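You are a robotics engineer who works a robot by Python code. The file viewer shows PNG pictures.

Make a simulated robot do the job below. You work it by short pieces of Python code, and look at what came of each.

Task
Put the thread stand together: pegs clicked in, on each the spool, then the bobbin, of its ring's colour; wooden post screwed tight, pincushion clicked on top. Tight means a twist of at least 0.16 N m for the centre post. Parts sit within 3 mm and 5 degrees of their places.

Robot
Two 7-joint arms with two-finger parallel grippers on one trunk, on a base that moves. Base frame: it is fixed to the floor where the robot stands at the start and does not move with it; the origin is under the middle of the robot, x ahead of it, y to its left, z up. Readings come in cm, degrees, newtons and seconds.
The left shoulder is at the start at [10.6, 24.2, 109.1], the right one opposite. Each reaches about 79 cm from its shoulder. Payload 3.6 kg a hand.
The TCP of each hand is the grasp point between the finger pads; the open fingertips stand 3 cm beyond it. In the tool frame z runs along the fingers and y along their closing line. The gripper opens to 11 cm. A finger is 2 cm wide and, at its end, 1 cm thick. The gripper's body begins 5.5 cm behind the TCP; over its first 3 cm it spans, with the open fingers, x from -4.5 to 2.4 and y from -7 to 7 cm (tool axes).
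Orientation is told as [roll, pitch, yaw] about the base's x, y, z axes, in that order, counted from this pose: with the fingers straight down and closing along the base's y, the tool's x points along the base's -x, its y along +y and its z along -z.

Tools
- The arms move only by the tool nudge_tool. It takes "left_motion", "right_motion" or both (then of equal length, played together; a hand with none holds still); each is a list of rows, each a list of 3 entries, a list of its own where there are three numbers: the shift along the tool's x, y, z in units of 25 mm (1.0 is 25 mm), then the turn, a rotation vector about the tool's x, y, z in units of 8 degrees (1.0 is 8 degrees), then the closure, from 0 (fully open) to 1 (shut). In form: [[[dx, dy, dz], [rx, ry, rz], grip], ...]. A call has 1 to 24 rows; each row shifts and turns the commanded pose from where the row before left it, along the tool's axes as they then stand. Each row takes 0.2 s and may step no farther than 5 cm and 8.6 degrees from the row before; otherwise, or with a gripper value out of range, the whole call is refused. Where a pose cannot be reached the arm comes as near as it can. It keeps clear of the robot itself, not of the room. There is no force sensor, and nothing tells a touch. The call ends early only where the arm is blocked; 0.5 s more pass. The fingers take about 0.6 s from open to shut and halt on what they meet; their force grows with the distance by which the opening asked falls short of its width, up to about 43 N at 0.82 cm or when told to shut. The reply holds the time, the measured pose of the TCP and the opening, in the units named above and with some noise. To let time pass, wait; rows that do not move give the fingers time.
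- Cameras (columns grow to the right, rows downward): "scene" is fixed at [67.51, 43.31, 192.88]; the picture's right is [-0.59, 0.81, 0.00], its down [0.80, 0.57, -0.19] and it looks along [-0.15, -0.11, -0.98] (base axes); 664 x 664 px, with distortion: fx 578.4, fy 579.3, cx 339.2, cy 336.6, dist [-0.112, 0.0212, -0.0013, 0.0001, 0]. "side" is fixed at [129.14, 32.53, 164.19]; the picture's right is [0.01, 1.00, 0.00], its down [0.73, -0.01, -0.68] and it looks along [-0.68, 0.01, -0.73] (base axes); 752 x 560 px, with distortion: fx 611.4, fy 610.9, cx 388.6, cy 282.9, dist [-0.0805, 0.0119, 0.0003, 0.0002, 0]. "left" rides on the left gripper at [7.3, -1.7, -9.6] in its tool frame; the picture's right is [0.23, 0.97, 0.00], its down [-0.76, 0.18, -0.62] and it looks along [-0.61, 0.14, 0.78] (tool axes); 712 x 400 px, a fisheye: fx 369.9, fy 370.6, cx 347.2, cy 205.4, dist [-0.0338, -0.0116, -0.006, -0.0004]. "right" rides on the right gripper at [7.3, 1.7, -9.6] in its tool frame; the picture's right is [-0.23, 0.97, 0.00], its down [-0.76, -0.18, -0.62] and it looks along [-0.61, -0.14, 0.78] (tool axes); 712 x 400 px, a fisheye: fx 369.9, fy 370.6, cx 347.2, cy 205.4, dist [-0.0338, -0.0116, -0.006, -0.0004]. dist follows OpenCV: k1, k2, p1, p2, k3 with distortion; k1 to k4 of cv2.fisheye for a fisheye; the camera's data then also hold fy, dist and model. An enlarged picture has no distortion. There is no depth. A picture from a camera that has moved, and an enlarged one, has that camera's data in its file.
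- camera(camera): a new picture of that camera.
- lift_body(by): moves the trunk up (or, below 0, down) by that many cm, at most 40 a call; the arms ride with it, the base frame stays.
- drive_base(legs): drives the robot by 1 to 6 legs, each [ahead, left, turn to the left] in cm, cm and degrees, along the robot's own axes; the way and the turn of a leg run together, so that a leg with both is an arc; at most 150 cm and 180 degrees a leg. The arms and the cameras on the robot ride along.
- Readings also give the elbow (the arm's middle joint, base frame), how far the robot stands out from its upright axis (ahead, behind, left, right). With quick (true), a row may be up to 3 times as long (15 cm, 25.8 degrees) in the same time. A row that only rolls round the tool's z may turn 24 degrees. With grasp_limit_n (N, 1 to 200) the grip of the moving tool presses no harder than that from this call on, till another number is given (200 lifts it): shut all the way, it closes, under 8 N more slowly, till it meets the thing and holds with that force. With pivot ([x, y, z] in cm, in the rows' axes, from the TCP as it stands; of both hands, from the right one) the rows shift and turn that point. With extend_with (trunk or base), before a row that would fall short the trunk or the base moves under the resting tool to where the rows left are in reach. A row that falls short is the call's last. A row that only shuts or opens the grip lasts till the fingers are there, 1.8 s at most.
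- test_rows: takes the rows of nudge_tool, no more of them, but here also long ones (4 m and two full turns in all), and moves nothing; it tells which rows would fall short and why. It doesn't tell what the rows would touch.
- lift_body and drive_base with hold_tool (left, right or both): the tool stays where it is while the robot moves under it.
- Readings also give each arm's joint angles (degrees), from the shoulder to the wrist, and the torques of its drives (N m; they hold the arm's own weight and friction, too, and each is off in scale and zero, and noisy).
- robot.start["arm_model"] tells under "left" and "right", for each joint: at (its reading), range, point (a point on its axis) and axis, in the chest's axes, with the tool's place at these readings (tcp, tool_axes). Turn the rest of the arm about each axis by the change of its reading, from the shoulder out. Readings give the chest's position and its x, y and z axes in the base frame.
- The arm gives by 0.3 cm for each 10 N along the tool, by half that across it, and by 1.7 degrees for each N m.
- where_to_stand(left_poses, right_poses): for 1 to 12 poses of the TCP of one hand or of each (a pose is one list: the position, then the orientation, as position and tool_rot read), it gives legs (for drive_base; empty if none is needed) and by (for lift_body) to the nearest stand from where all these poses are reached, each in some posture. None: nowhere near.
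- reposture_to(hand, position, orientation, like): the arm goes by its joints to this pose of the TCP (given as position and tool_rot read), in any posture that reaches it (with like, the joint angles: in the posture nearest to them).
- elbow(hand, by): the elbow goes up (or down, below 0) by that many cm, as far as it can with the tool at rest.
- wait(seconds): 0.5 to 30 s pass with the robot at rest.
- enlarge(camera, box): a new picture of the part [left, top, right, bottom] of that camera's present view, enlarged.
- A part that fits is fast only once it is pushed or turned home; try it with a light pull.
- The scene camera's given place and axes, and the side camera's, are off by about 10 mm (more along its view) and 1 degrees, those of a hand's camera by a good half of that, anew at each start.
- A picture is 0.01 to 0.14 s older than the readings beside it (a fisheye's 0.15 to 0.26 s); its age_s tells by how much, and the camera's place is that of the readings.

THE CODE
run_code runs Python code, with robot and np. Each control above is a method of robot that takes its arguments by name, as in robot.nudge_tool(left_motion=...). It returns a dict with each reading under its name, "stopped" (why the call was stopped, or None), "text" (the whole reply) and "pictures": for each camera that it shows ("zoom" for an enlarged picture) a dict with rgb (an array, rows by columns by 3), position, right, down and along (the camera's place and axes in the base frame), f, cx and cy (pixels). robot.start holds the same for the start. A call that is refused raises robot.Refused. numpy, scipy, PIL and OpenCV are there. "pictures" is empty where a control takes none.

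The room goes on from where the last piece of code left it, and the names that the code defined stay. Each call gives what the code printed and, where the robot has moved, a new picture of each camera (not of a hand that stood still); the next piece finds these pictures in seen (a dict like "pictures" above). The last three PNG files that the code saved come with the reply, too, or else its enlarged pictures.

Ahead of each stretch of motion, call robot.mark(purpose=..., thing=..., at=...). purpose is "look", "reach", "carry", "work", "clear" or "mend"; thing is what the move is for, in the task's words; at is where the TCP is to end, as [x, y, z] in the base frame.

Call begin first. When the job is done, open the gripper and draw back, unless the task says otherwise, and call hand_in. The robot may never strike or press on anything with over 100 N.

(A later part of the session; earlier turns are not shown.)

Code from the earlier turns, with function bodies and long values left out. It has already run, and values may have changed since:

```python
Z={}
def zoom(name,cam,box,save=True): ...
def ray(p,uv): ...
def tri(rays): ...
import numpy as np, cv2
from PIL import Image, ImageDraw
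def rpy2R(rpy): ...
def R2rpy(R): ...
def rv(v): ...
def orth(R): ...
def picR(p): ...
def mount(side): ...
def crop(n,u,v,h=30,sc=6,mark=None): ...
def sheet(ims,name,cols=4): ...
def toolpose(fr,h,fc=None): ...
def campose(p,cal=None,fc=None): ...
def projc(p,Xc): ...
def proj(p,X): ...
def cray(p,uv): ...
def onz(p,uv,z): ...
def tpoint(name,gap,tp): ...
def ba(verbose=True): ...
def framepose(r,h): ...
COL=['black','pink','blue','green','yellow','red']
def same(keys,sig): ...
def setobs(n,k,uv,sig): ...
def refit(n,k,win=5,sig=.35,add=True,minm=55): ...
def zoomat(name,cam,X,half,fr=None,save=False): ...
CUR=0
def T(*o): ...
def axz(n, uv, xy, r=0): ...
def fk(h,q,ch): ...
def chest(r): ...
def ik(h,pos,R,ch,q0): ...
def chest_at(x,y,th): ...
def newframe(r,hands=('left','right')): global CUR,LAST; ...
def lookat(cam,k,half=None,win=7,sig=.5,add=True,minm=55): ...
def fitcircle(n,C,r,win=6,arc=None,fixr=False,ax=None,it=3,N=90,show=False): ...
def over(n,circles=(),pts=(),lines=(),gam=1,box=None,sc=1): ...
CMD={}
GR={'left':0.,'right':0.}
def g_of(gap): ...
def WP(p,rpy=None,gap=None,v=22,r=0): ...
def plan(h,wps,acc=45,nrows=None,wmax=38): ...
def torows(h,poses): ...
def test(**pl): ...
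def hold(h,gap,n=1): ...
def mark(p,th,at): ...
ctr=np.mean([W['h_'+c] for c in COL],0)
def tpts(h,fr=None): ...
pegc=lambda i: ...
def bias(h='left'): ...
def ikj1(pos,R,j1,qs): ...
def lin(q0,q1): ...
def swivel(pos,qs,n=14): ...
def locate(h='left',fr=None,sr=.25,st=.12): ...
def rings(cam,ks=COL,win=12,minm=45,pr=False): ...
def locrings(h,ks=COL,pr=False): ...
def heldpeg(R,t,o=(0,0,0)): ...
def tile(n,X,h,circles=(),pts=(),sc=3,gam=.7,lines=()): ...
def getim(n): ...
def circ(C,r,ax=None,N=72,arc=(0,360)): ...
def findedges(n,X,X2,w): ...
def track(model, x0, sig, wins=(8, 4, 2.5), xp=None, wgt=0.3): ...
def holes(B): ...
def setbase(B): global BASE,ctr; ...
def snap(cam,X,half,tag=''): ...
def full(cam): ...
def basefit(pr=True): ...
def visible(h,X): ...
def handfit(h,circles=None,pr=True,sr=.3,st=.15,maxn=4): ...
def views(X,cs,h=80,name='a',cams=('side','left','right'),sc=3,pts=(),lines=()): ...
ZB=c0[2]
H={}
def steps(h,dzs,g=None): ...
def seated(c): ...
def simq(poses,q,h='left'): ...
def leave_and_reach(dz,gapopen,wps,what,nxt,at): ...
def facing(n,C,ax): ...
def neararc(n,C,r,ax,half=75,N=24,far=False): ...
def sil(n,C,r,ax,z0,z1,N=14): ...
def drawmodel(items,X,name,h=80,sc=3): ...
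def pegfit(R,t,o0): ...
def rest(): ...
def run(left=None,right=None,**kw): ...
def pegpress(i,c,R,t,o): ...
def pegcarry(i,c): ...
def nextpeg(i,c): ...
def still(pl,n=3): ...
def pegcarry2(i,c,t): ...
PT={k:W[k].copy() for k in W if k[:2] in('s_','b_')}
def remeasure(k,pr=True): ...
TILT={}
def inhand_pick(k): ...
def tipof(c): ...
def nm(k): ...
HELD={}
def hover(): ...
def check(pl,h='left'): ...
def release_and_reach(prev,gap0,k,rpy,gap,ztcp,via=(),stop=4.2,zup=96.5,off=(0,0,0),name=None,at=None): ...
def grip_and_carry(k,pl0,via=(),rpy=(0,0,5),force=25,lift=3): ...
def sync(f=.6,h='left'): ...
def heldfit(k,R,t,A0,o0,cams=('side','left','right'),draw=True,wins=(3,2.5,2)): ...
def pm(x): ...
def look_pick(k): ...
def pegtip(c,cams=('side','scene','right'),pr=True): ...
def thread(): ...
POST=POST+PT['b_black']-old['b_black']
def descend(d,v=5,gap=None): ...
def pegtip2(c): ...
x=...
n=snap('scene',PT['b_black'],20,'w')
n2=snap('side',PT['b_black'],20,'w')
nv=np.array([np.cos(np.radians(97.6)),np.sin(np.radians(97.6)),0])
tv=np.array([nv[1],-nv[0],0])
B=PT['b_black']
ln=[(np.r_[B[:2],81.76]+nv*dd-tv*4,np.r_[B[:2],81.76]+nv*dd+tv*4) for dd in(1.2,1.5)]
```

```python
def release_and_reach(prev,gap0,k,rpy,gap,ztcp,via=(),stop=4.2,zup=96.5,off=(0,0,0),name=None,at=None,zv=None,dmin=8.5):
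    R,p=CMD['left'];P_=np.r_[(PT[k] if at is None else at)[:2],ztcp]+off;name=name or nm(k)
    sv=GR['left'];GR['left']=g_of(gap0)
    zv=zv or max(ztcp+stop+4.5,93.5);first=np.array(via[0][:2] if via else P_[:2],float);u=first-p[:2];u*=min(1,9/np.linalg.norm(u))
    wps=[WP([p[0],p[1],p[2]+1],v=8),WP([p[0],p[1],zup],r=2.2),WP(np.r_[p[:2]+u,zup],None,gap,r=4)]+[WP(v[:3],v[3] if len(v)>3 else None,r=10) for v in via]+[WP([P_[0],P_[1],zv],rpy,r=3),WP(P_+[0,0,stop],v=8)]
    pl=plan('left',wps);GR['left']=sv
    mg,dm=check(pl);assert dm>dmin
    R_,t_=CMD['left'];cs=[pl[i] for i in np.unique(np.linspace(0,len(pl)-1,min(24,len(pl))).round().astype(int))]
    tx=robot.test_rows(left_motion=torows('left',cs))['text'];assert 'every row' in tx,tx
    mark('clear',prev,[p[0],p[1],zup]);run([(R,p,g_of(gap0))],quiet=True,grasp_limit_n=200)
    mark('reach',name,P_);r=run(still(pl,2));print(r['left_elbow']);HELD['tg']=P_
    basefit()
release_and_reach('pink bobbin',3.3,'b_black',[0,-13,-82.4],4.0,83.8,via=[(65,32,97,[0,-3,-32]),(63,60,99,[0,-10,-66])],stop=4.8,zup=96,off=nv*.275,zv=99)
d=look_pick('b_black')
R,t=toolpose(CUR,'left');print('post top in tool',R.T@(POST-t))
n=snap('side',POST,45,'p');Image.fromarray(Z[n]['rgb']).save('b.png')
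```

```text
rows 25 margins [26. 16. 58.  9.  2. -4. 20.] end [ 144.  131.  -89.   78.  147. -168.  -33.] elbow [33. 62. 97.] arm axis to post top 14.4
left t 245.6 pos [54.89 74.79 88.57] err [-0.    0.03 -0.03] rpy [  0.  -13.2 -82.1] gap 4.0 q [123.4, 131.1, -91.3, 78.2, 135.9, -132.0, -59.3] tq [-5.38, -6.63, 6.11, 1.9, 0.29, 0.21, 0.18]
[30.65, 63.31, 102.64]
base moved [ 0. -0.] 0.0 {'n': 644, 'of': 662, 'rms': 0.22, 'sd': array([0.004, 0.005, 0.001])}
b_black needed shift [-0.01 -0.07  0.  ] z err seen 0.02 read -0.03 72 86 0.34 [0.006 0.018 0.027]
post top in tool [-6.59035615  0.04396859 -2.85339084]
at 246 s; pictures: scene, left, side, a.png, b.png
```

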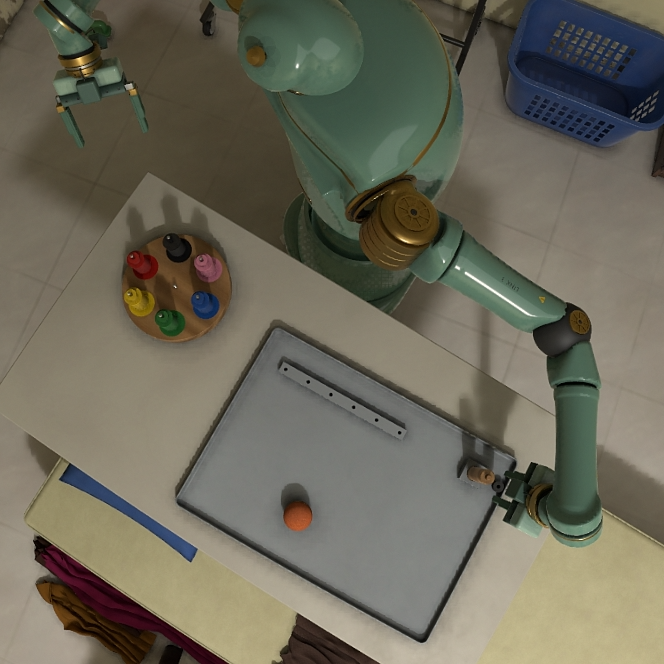

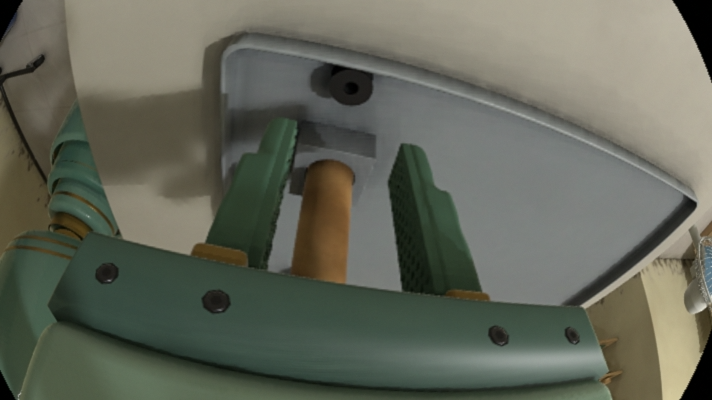

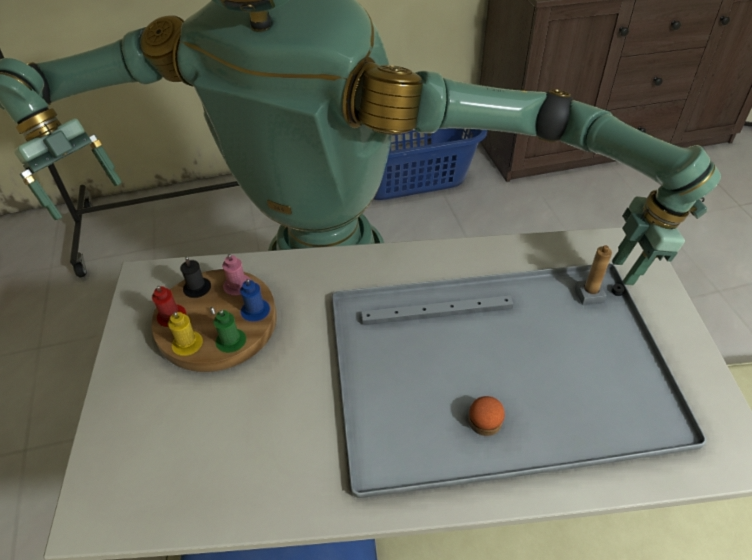

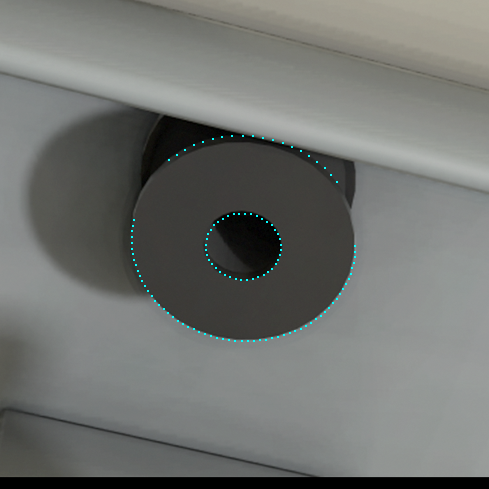

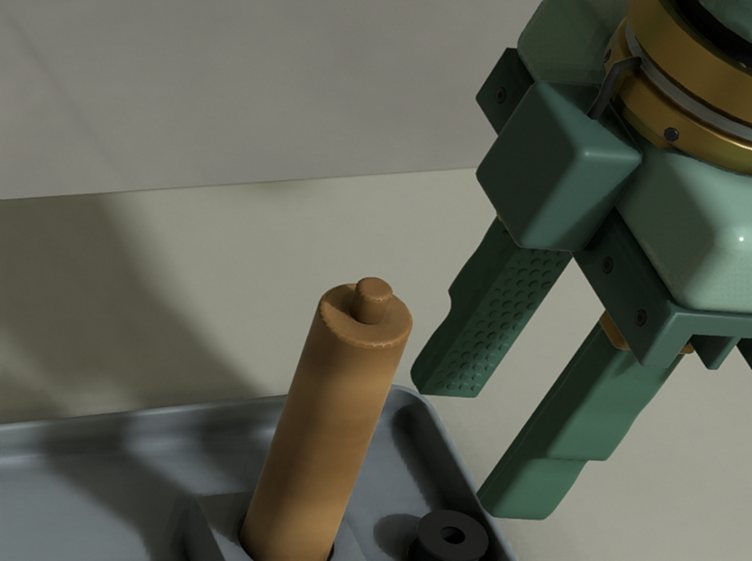

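```python
grip_and_carry('b_black',descend(d,v=4.5),via=[(63,60,99,[0,-13,-66]),(65,30,97.5,[0,-13,-30])],rpy=(0,-13,0),force=15,lift=12)
x=pegtip2('black')
```

```text
rows 6 margins [ 38.  14.  48.  65.  30.  33. 108.] end [ 132.  133.  -99.   78.  127. -128.  -64.] elbow [ 31.  62. 100.] arm axis to post top 12.9
left t 248.9 pos [54.87 74.69 83.61] err [-0.02  0.01 -0.19] rpy [ -0.1 -13.2 -82.1] gap 2.0 q [132.4, 132.9, -98.8, 77.3, 127.1, -128.3, -63.7] tq [-5.3, -7.95, 5.69, 2.61, 0.32, 0.23, 0.13]
rows 25 margins [40. 15. 50.  5. 11. 26.  4.] end [ 106.   12.  -85.  110.  128. -127.  168.] elbow [ 64.  22. 110.] arm axis to post top 13.7
left t 255.2 pos [54.83 -2.83 94.18] err [ 0.08  0.15 -0.08] rpy [ -0.  -13.1  -0.1] gap 2.0 q [115.4, 12.1, -93.0, 110.7, 126.4, -113.6, 161.3] tq [13.57, 0.82, 6.84, -0.94, 0.03, 0.08, 0.05]
[63.93, 22.69, 114.56]
left fit [54.716 -2.82  94.333] [  0.11 -13.11  -0.13] corr [ 0.12 -0.    0.  ] [-0.11  0.01  0.15] 323 388 0.47 [0.021 0.02  0.02 ]
right fit [ 45.928 -22.038  99.455] [ -0.09 -32.18  50.08] corr [ 0.06 -0.11  0.04] [-0.1  -0.05  0.02] 325 428 0.5 [0.034 0.034 0.038]
in hand [0.344 0.015 2.168] tilt [ 0.   -0.03] axis [-0.14 -0.1 ] 182 211 0.52
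to tip [ 0.069 -0.182 -0.433]
black [ 0.022 -0.03 ] [0.021 0.003] {'n': 62, 'of': 77, 'rms': 0.48, 'sd': array([0.01 , 0.009])}
at 255 s; pictures: scene, left, side, a.png, b.png
```

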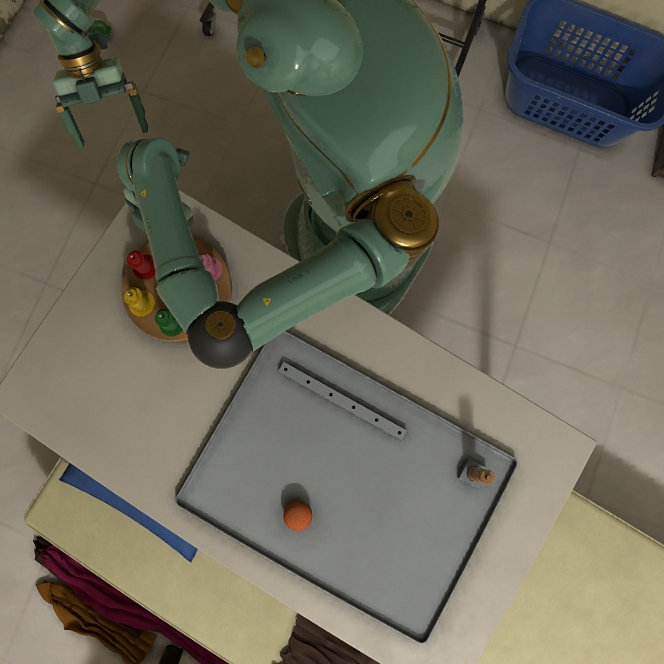

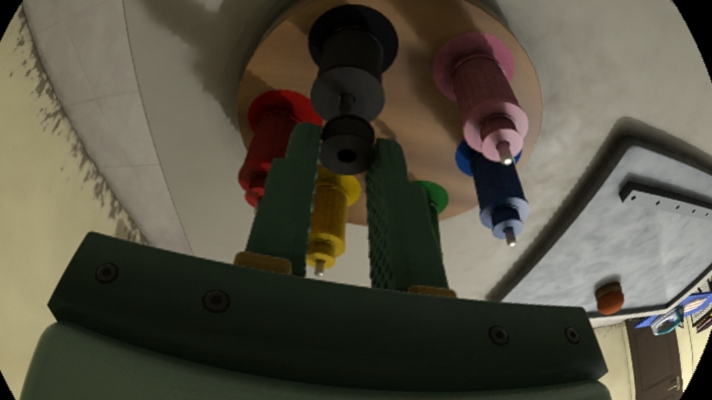

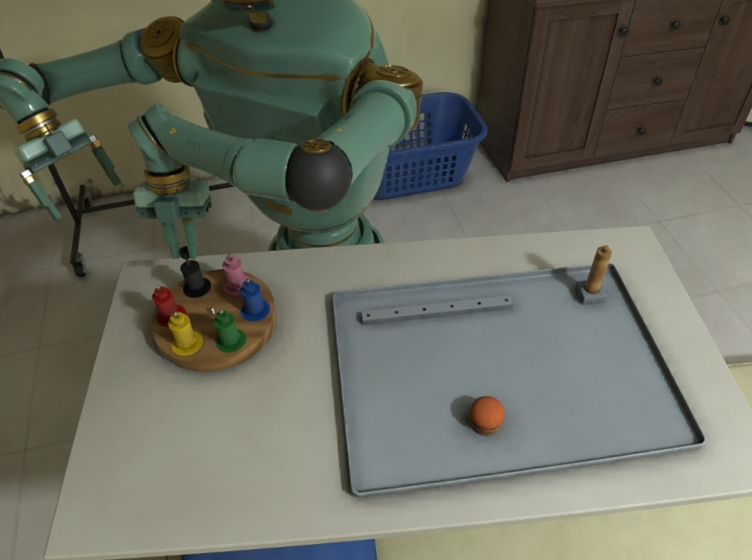

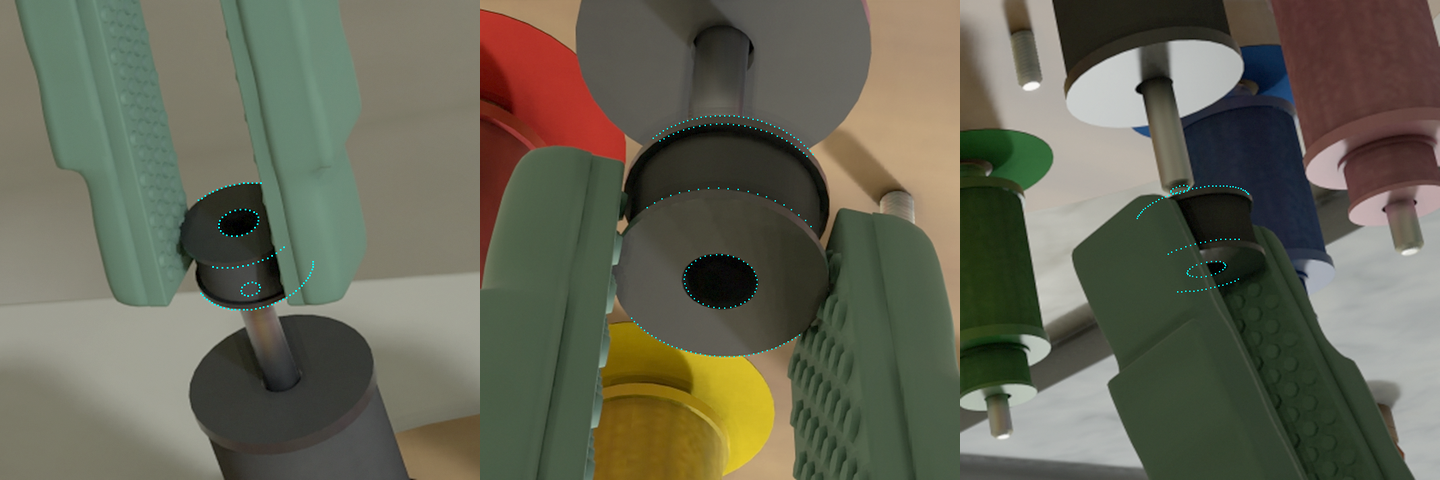

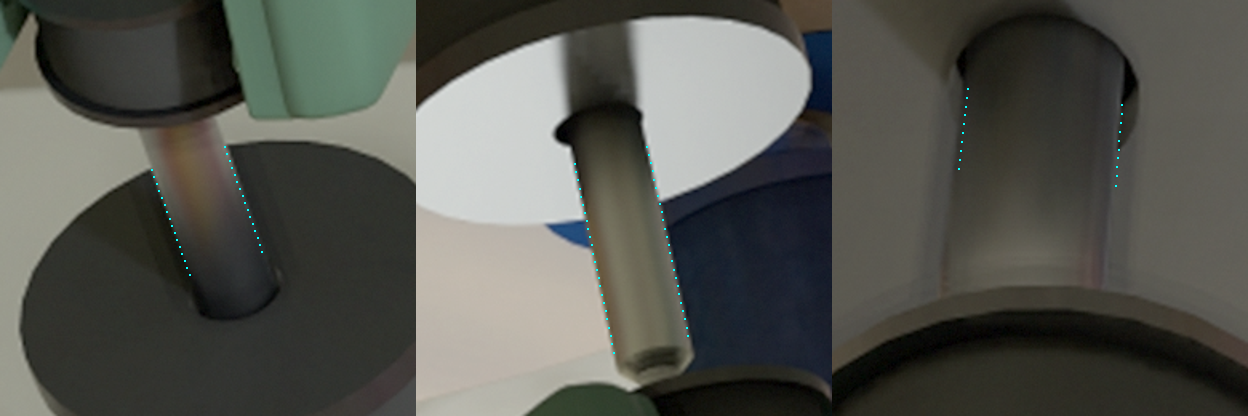

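```python
TILT['black']=np.r_[x,0];HELD['bot']=HELD['bot']+[0,-.01,0]
print(thread())
def axof(a,b):v=np.array([a,b,1.]);v/=np.linalg.norm(v);return rv(np.cross([0,0,1],v))
ns=[snap('side',POST-[0,0,5],42),snap('scene',POST-[0,0,4],30)]
def pm(x):
    ax=axof(x[3],x[4]);C=x[:3];it=[]
    for n in ns:it+=sil(n,C,x[5],ax,-8.5,-.5,30)+[neararc(n,C-ax[:,2]*.05,x[5]-.02,ax,80,30,far=True)]
    it+=sil(ns[0],C,x[6],ax,.2,.9,8)+[(ns[1],*circ(C+ax[:,2]*x[7],x[6]-.03,ax,30)),neararc(ns[0],C+ax[:,2]*x[7],x[6]-.03,ax,70,14,far=True)]
    return it
x,info=track(pm,[55.7,69.1,91.7,0,0,1.3,.48,1.05],[.2,.2,.2,.02,.02,.05,.05,.15],wins=(10,5,2.5));print(x.round(3),info)
drawmodel(pm(x),POST-[0,0,4.5],'a',h=280,sc=1.2);PX=x.copy()
```

```text
engaged: err [ 0.06 -0.04 -0.09] before 0.07 [13.83, -0.13, 6.4, -0.46, -0.06, 0.0, 0.18]
left t 256.9 pos [54.85 -3.2  91.57] err [ 0.03 -0.06 -0.08] rpy [  0.  -13.1  -0.1] gap 2.0 q [112.2, 11.6, -94.7, 110.4, 121.9, -111.9, 160.9] tq [13.65, 0.6, 6.46, -0.36, 0.02, 0.03, 0.17]
True
[ 5.5746e+01  6.9049e+01  9.1796e+01 -4.0000e-03  3.0000e-03  1.2960e+00
  4.9400e-01  9.6600e-01] {'n': 207, 'of': 221, 'rms': 0.38, 'sd': array([0.008, 0.008, 0.023, 0.002, 0.002, 0.004, 0.009, 0.028])}
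at 257 s; pictures: scene, left, side, a.png
```

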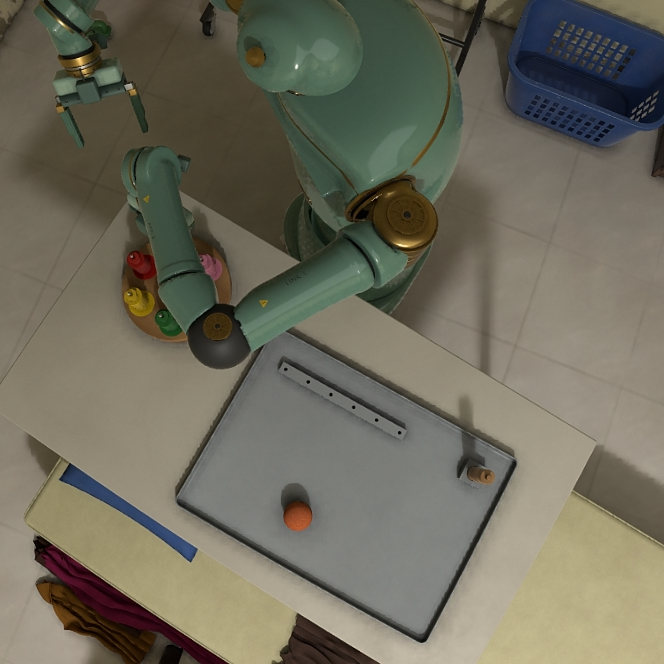

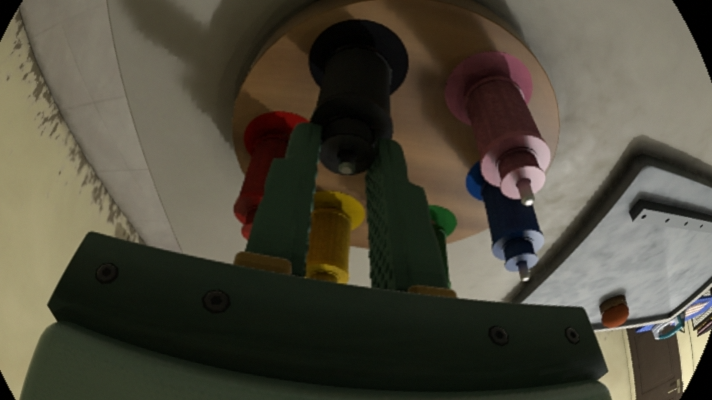

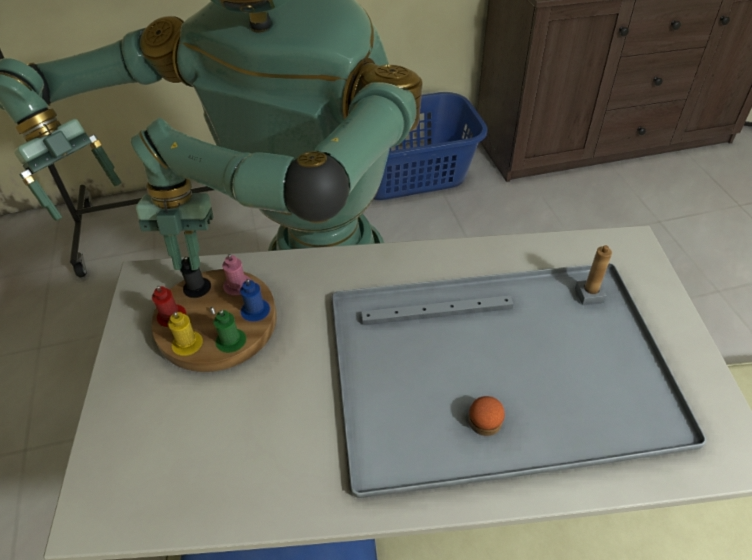

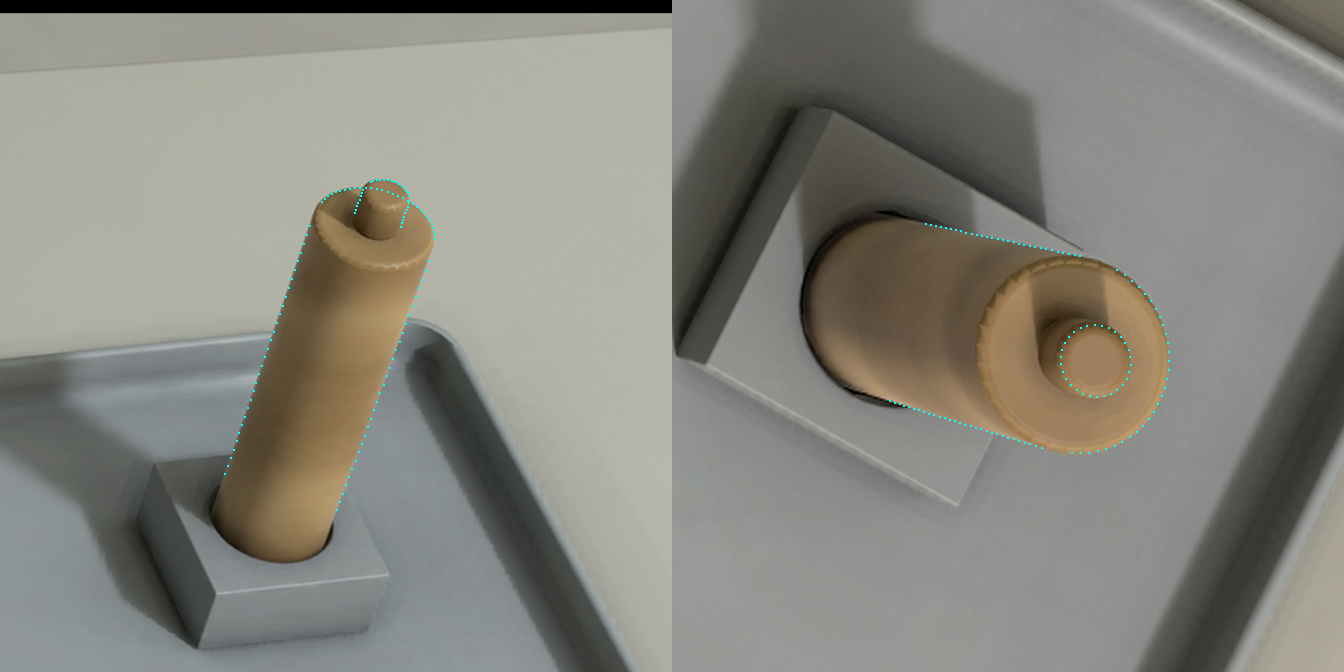

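```python
POST=np.array([55.746,69.049,92.85]);PTOP=np.array([55.746,69.049,91.8])
release_and_reach('black bobbin',3.3,None,[0,0,-10],5.2,89.0,via=[(65,31,99,[0,-4,-5])],stop=4.0,zup=96.5,name='wooden post',at=POST,zv=102)
R,t=toolpose(CUR,'left');n=snap('left',PTOP,75,'p')
def pm(C):return [neararc(n,C-[0,0,.05],1.28,np.eye(3),80,40,far=True)]+sil(n,C,1.296,np.eye(3),-5,-.6,24)+sil(n,C,.49,np.eye(3),.2,.8,8)
x,info=track(lambda y:pm(np.r_[y,91.8]),PTOP[:2],[.3,.3],wins=(25,12,6,3));d=np.r_[x-t[:2],0];print(d,info);drawmodel(pm(np.r_[x,91.8]),PTOP,'a',h=350,sc=.7)
handfit('right')
def topfit(c,z,r0,cams=('side','scene','right')):
    ns=[snap(cam,H[c]+[0,0,z],{'side':20,'scene':20,'right':30}[cam]) for cam in cams]
    def model(C):return [neararc(n,C,r0,np.eye(3),85,50,far=True) for n in ns]+[neararc(n,C,.353,np.eye(3),60,12) for n in ns]
    C,info=track(model,H[c]+[0,0,z],[.15,.15,.2],wins=(8,4,2.5));print(c,(C-H[c]).round(3),info['n'],info['of']);return C
for c in COL:topfit(c,6.69,1.05)
zoomat('sd_all','side',ctr+[0,0,4],65,save=True)
```

```text
rows 24 margins [ 33.  14.  53.   9.  -7. -16.  11.] end [ 137.  133.  -88.  103.  162. -180.   71.] elbow [31. 62. 98.] arm axis to post top 16.6
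left t 263.3 pos [55.72 69.13 92.82] err [-0.02  0.08 -0.18] rpy [-0.2 -0.  -9.7] gap 5.24 q [114.1, 134.2, -84.9, 102.8, 133.0, -129.8, 30.9] tq [-5.57, -2.66, 6.75, 0.94, 0.28, 0.18, 0.26]
[28.24, 63.24, 105.56]
base moved [0. 0.] 0.0 {'n': 641, 'of': 662, 'rms': 0.22, 'sd': array([0.004, 0.005, 0.001])}
[-0.07193639  0.00230935  0.        ] {'n': 49, 'of': 103, 'rms': 0.44, 'sd': array([0.006, 0.003])}
right fit [ 45.951 -21.98   99.464] [ -0.16 -32.08  50.08] corr [-0.   -0.04  0.03] [-0.04 -0.03 -0.  ] 336 431 0.5 [0.032 0.028 0.04 ]
black [ 0.023 -0.169  6.677] 132 167
pink [ 0.025 -0.034  6.73 ] 51 78
blue [ 0.048 -0.021  6.662] 158 165
green [ 0.038 -0.009  6.675] 128 164
yellow [-0.091  0.014  6.674] 118 136
red [ 0.012 -0.018  6.719] 28 44
at 263 s; pictures: scene, left, side, a.png, sd_all.png
```

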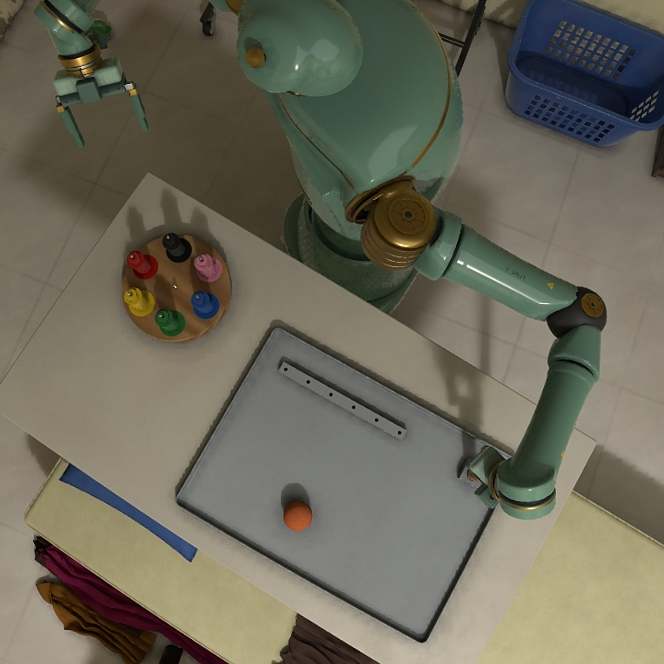

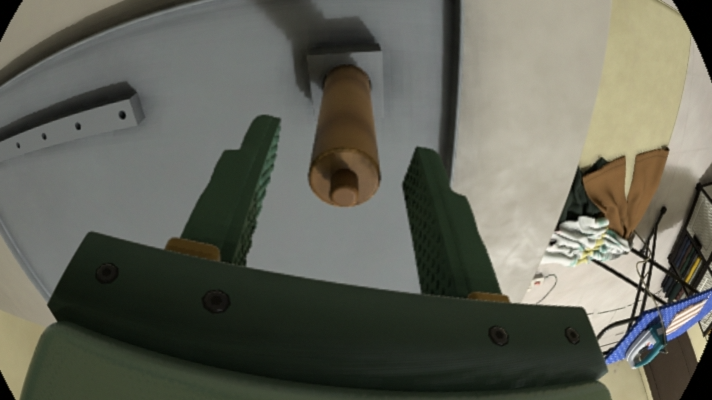

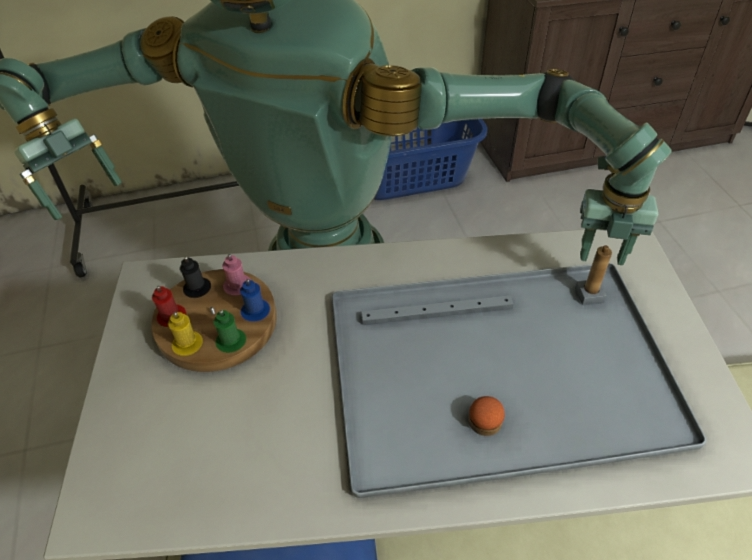

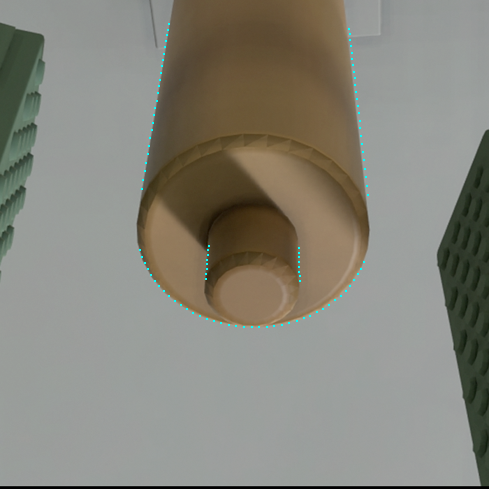

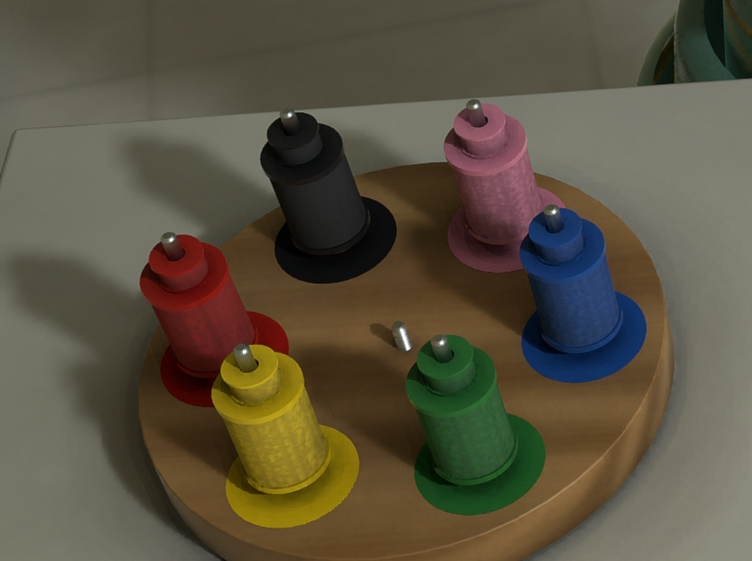

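```python
R,p=CMD['left'];tg=np.r_[p[:2]+[-.02,-.03],89.12]
pl=plan('left',[WP(tg,None,4.0,v=6)]);run(pl+[(R,tg,1.0)],grasp_limit_n=30)
R,t=toolpose(CUR,'left');o=R.T@(PTOP-t);print('top in tool',o)
mark('carry','wooden post',[ctr[0],ctr[1],92])
pl=plan('left',[WP(tg+[0,0,2.5],v=5),WP(tg+[0,0,8],r=4),WP([64,50,99],[0,0,-5],r=8),WP([67,28,101],[0,0,3],r=10),WP([ctr[0],ctr[1],101],[0,0,15],r=2),WP([ctr[0],ctr[1],93.4],v=8)]);check(pl)
cs=[pl[i] for i in np.unique(np.linspace(0,len(pl)-1,min(24,len(pl))).round().astype(int))]
tx=robot.test_rows(left_motion=torows('left',cs))['text'];print(tx);assert 'every row' in tx
r=run(still(pl));print(r['text'])
R,t=handfit('left');handfit('right')
views(ctr+[0,0,2],[(ctr+[0,0,1.27],.2),(t+R@[0,0,8.6],1.296,R)],h=160,sc=1.5)
```

```text
left t 265.2 pos [55.63 69.01 88.84] err [-0.09 -0.01 -0.28] rpy [ 0.  -0.3 -9.8] gap 2.5 q [122.7, 136.0, -93.1, 103.6, 125.2, -128.3, 28.9] tq [-4.82, -4.92, 6.2, 1.8, 0.13, 0.25, 0.14]
top in tool [-0.11848934  0.06035826 -2.9622956 ]
rows 25 margins [50. 12. 56. 19.  0. 14. -5.] end [  91.   22.  -67.  105.  138. -142.  176.] elbow [ 65.  28. 103.] arm axis to post top 15.8
every row is in reach
left t 271.3 pos [61.02  1.19 93.3 ] err [-0.04 -0.02 -0.1 ] rpy [-0.   0.1 15. ] gap 2.49 q [108.9, 25.7, -88.7, 105.4, 131.6, -112.2, 157.2] tq [15.55, 0.15, 6.85, -0.29, 0.31, 0.12, 0.14]
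time: 271.3
left_position: [60.98, 1.23, 93.32]
left_tool_rot: [0.0, 0.1, 15.0]
left_finger_gap: 2.49
left_joint angles: [108.9, 25.7, -88.7, 105.4, 131.6, -112.2, 157.2]
left_joint torques: [15.55, 0.15, 6.85, -0.29, 0.31, 0.12, 0.14]
left_elbow: [65.54, 29.83, 111.17]
right_position: [45.85, -21.99, 99.5]
right_tool_rot: [-0.1, -32.1, 50.0]
right_finger_gap: 10.96
right_joint angles: [76.7, 61.9, -42.4, 125.8, 133.5, -102.3, 16.8]
right_joint torques: [9.36, 2.6, 5.69, 0.14, 0.21, 0.27, 0.06]
right_elbow: [16.25, -41.58, 102.78]
left joints allow a turn about the tool's z of: [360.0, -60.0]
trunk travel left (down, up): [-20.5, 55.8]
robot x, y, heading: [14.54, 15.76, -25.7]
stands out: [53.9, 32.4, 40.7, 58.4]
chest position: [22.67, 11.86, 109.1]
chest axes: [[0.8717, -0.4232, -0.2472], [0.4367, 0.8996, 0.0001], [0.2223, -0.108, 0.969]]
left fit [61.062  1.194 93.302] [-0.    0.15 14.87] corr [ 0.02  0.04 -0.09] [0.04 0.   0.01] 292 354 0.48 [0.02  0.019 0.008]
right fit [ 45.944 -22.063  99.421] [ -0.08 -32.2   50.03] corr [ 0.12 -0.08  0.02] [-0.02 -0.05 -0.06] 302 402 0.5 [0.039 0.031 0.036]
at 271 s; pictures: scene, left, side, a.png
```

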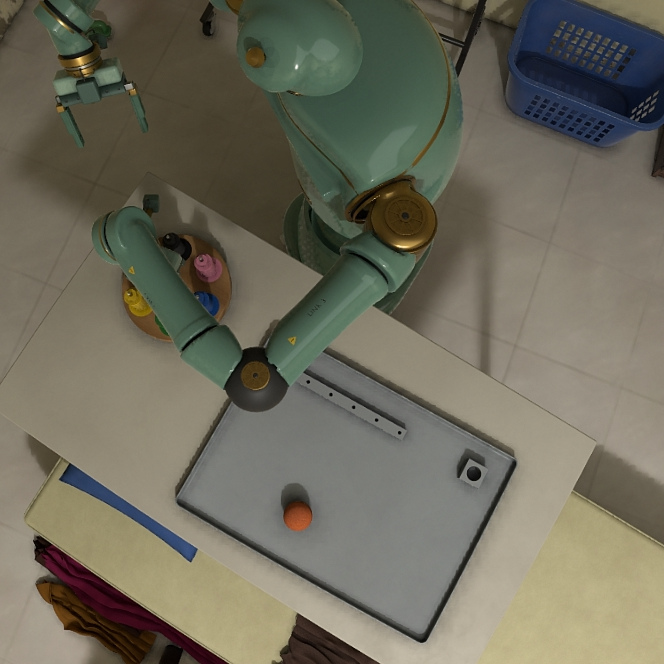

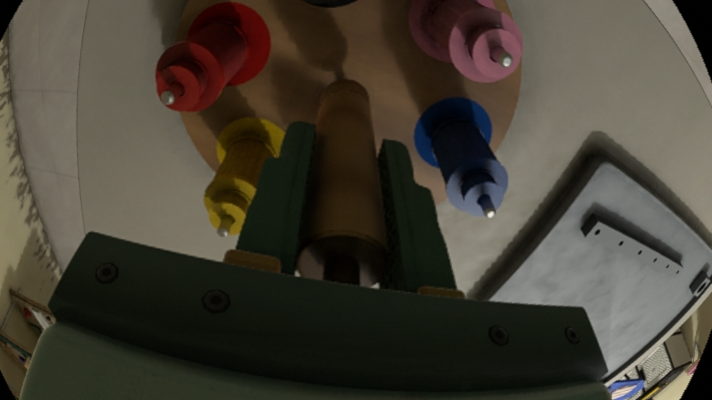

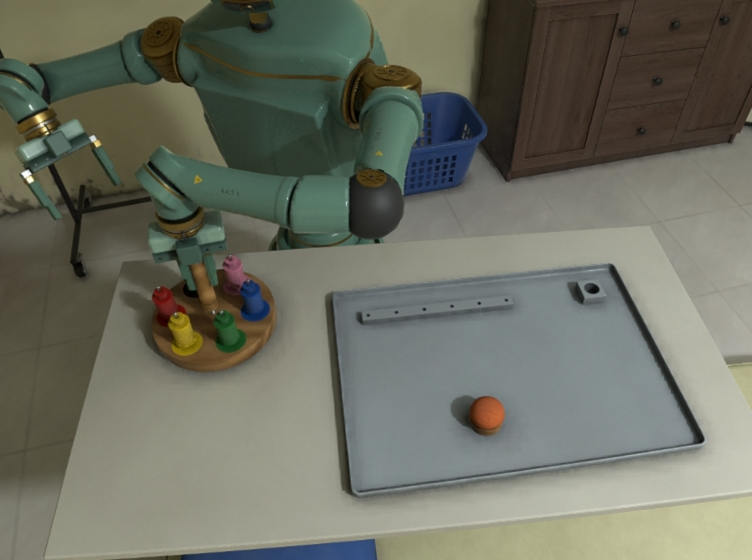

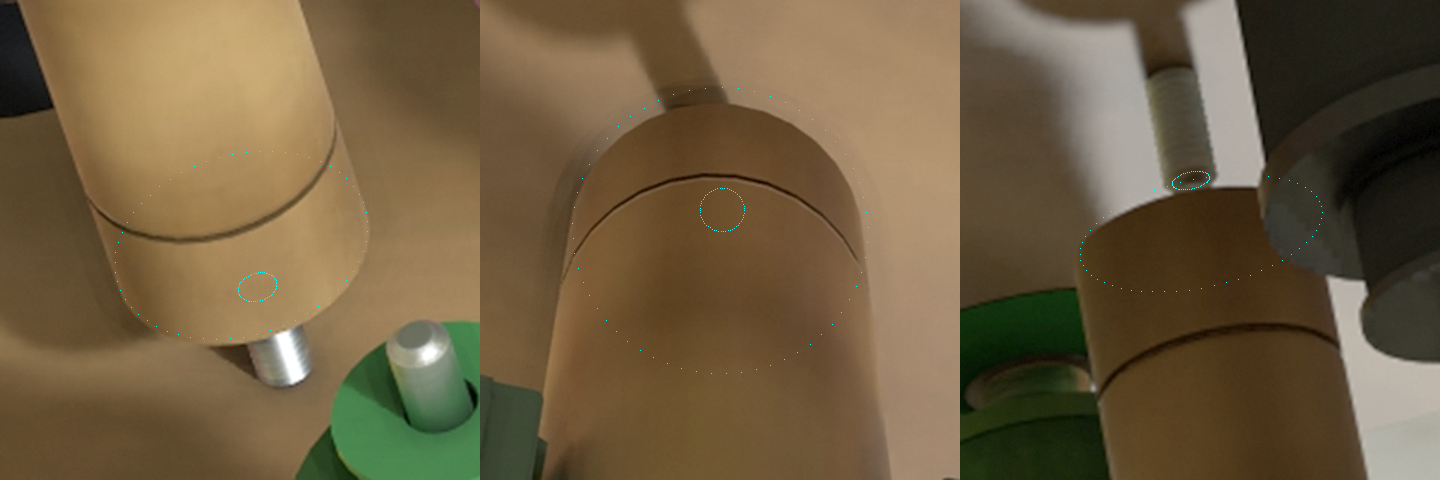

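```python
def postfit(R,t,o0,draw=True,cams=('side','left','right')):
    X=t+R@(o0-[0,0,2]);ns=[snap(c,X,{'side':28,'left':80,'right':42}[c]) for c in cams]
    def geo(x):return R@rv([x[3],x[4],0])@np.diag([1,-1,-1]),t+R@(o0+x[:3])
    def model(x):
        ax,B=geo(x);it=[]
        for n in ns:
            it+=[neararc(n,B,1.296,ax,75,40)]+sil(n,B,1.296,ax,.3,4.5,24)
        return it
    x,info=track(model,np.zeros(5),[.2,.1,.2,.004,.01],wins=(12,6,3,2.5));ax,B=geo(x)
    print('foot in tool',(o0+x[:3]).round(3),'tilt',np.degrees(x[3:]).round(2),'axis',np.degrees(ax[:2,2]).round(2),'foot-ctr',(B-ctr).round(3),info['n'],info['of'],info['rms'])
    if draw:drawmodel(model(x),B+[0,0,1.5],'a',h=200,sc=1.2)
    return ax,B,o0+x[:3]
ax,B,OF=postfit(R,t,np.array([-.12,0,8.5]))
ns=[snap('side',ctr+[0,0,.6],20),snap('right',ctr+[0,0,.6],30)]
def sm(x):
    C=ctr+[x[0],x[1],0];return sum([sil(n,C,x[2],np.eye(3),.1,.7 if n=='side_t' else 1.0,14) for n in ns],[])
x,info=track(sm,[0,0,.29],[.1,.1,.05],wins=(5,3,2.5));print('stud',x.round(3),info)
```

```text
foot in tool [-1.220e-01 -7.000e-03  8.536e+00] tilt [0.04 0.2 ] axis [0.33 0.13] foot-ctr [0.106 0.003 2.005] 173 233 0.41
stud [-0.006 -0.009  0.285] {'n': 41, 'of': 45, 'rms': 0.19, 'sd': array([0.014, 0.013, 0.005])}
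at 271 s; pictures: a.png
```

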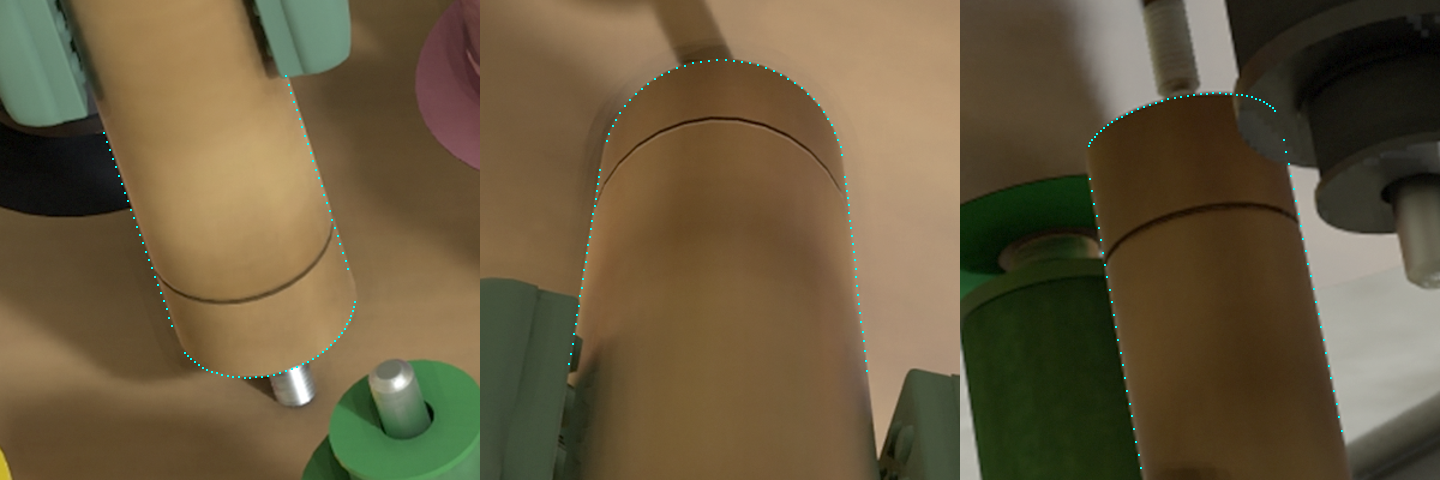

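```python
Rc,pc=CMD['left'];dR=rv(np.cross(ax[:,2],[0,0,1]));Rn=dR@Rc
tn=t+0;foot_new=t+dR@(B-t);p1=pc+np.r_[(ctr-foot_new)[:2]+[-.006,-.009],0];h0=B[2]-ZB
mark('work','wooden post',[ctr[0],ctr[1],91.3])
pl=plan('left',[WP(p1+[0,0,-(h0-1.55)],Rn,v=1.5),WP(p1+[0,0,-(h0-.75)],v=1.5)])
r=run(still(pl,2))
R,t=handfit('left');handfit('right');ax,B,OF2=postfit(R,t,OF)
```

```text
left t 272.8 pos [60.95  1.14 92.08] err [ 0.06 -0.04 -0.06] rpy [ 0.1 -0.3 14.9] gap 2.49 q [107.7, 25.5, -89.5, 105.8, 129.6, -111.4, 157.5] tq [15.26, -0.28, 6.56, -0.72, 0.19, 0.12, 0.12]
left fit [60.928  1.192 92.111] [ 0.19 -0.3  14.89] corr [ 0.08  0.01 -0.03] [-0.02  0.05  0.03] 325 383 0.5 [0.015 0.015 0.008]
right fit [ 45.933 -22.048  99.421] [ -0.09 -32.21  50.01] corr [ 0.12 -0.09 -0.  ] [-0.03 -0.03 -0.06] 308 409 0.47 [0.038 0.032 0.035]
foot in tool [-0.107 -0.014  8.504] tilt [0.06 0.04] axis [-0.21 -0.2 ] foot-ctr [0.016 0.036 0.847] 156 209 0.45
at 273 s; pictures: scene, left, side, a.png
```

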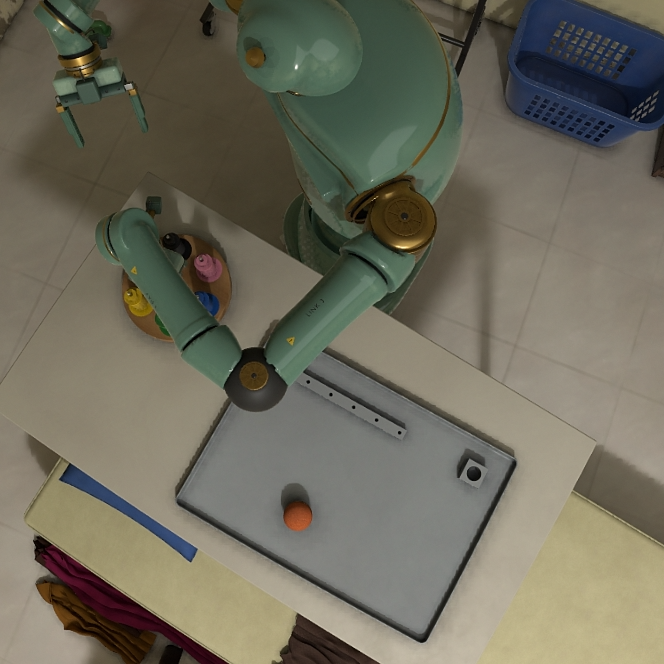

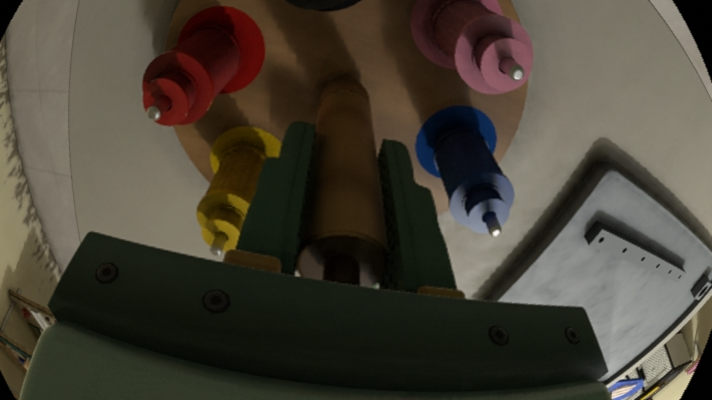

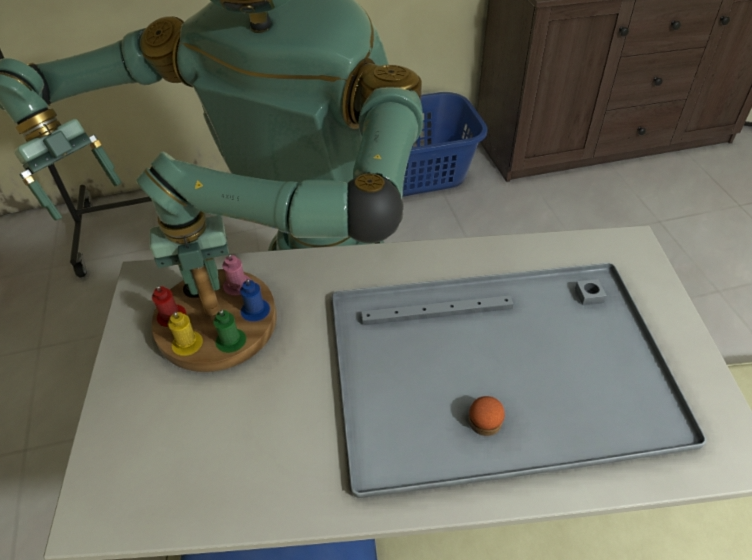

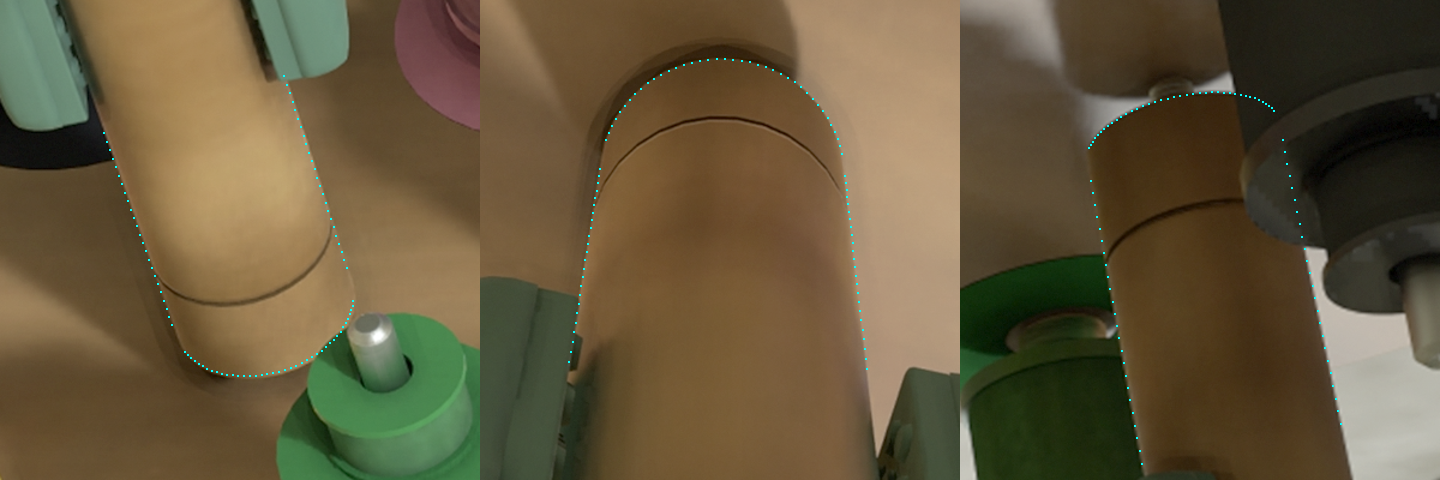

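```python
r=run(steps('left',[-.2,-.15,-.15,0,0,0]))
R,t=handfit('left');handfit('right');ax,B,OF2=postfit(R,t,OF)
```

```text
left t 274.1 pos [60.98  1.21 91.63] err [ 0.09  0.04 -0.02] rpy [ 0.  -0.1 15. ] gap 2.49 q [107.2, 25.6, -89.5, 105.9, 128.9, -111.0, 157.2] tq [13.68, -1.18, 5.8, 0.88, 0.53, 0.45, 0.15]
left fit [60.963  1.164 91.679] [ 0.22 -0.04 14.91] corr [ 0.19  0.11 -0.05] [-0.02 -0.05  0.05] 299 368 0.5 [0.015 0.016 0.009]
right fit [ 45.991 -22.059  99.413] [-1.000e-02 -3.215e+01  5.000e+01] corr [ 0.09 -0.05 -0.01] [-0.12  0.01 -0.06] 313 408 0.51 [0.035 0.034 0.038]
foot in tool [-0.088 -0.018  8.506] tilt [0.04 0.04] axis [ 0.05 -0.17] foot-ctr [-0.005 -0.007  0.413] 135 156 0.41
at 274 s; pictures: scene, left, side, a.png
```

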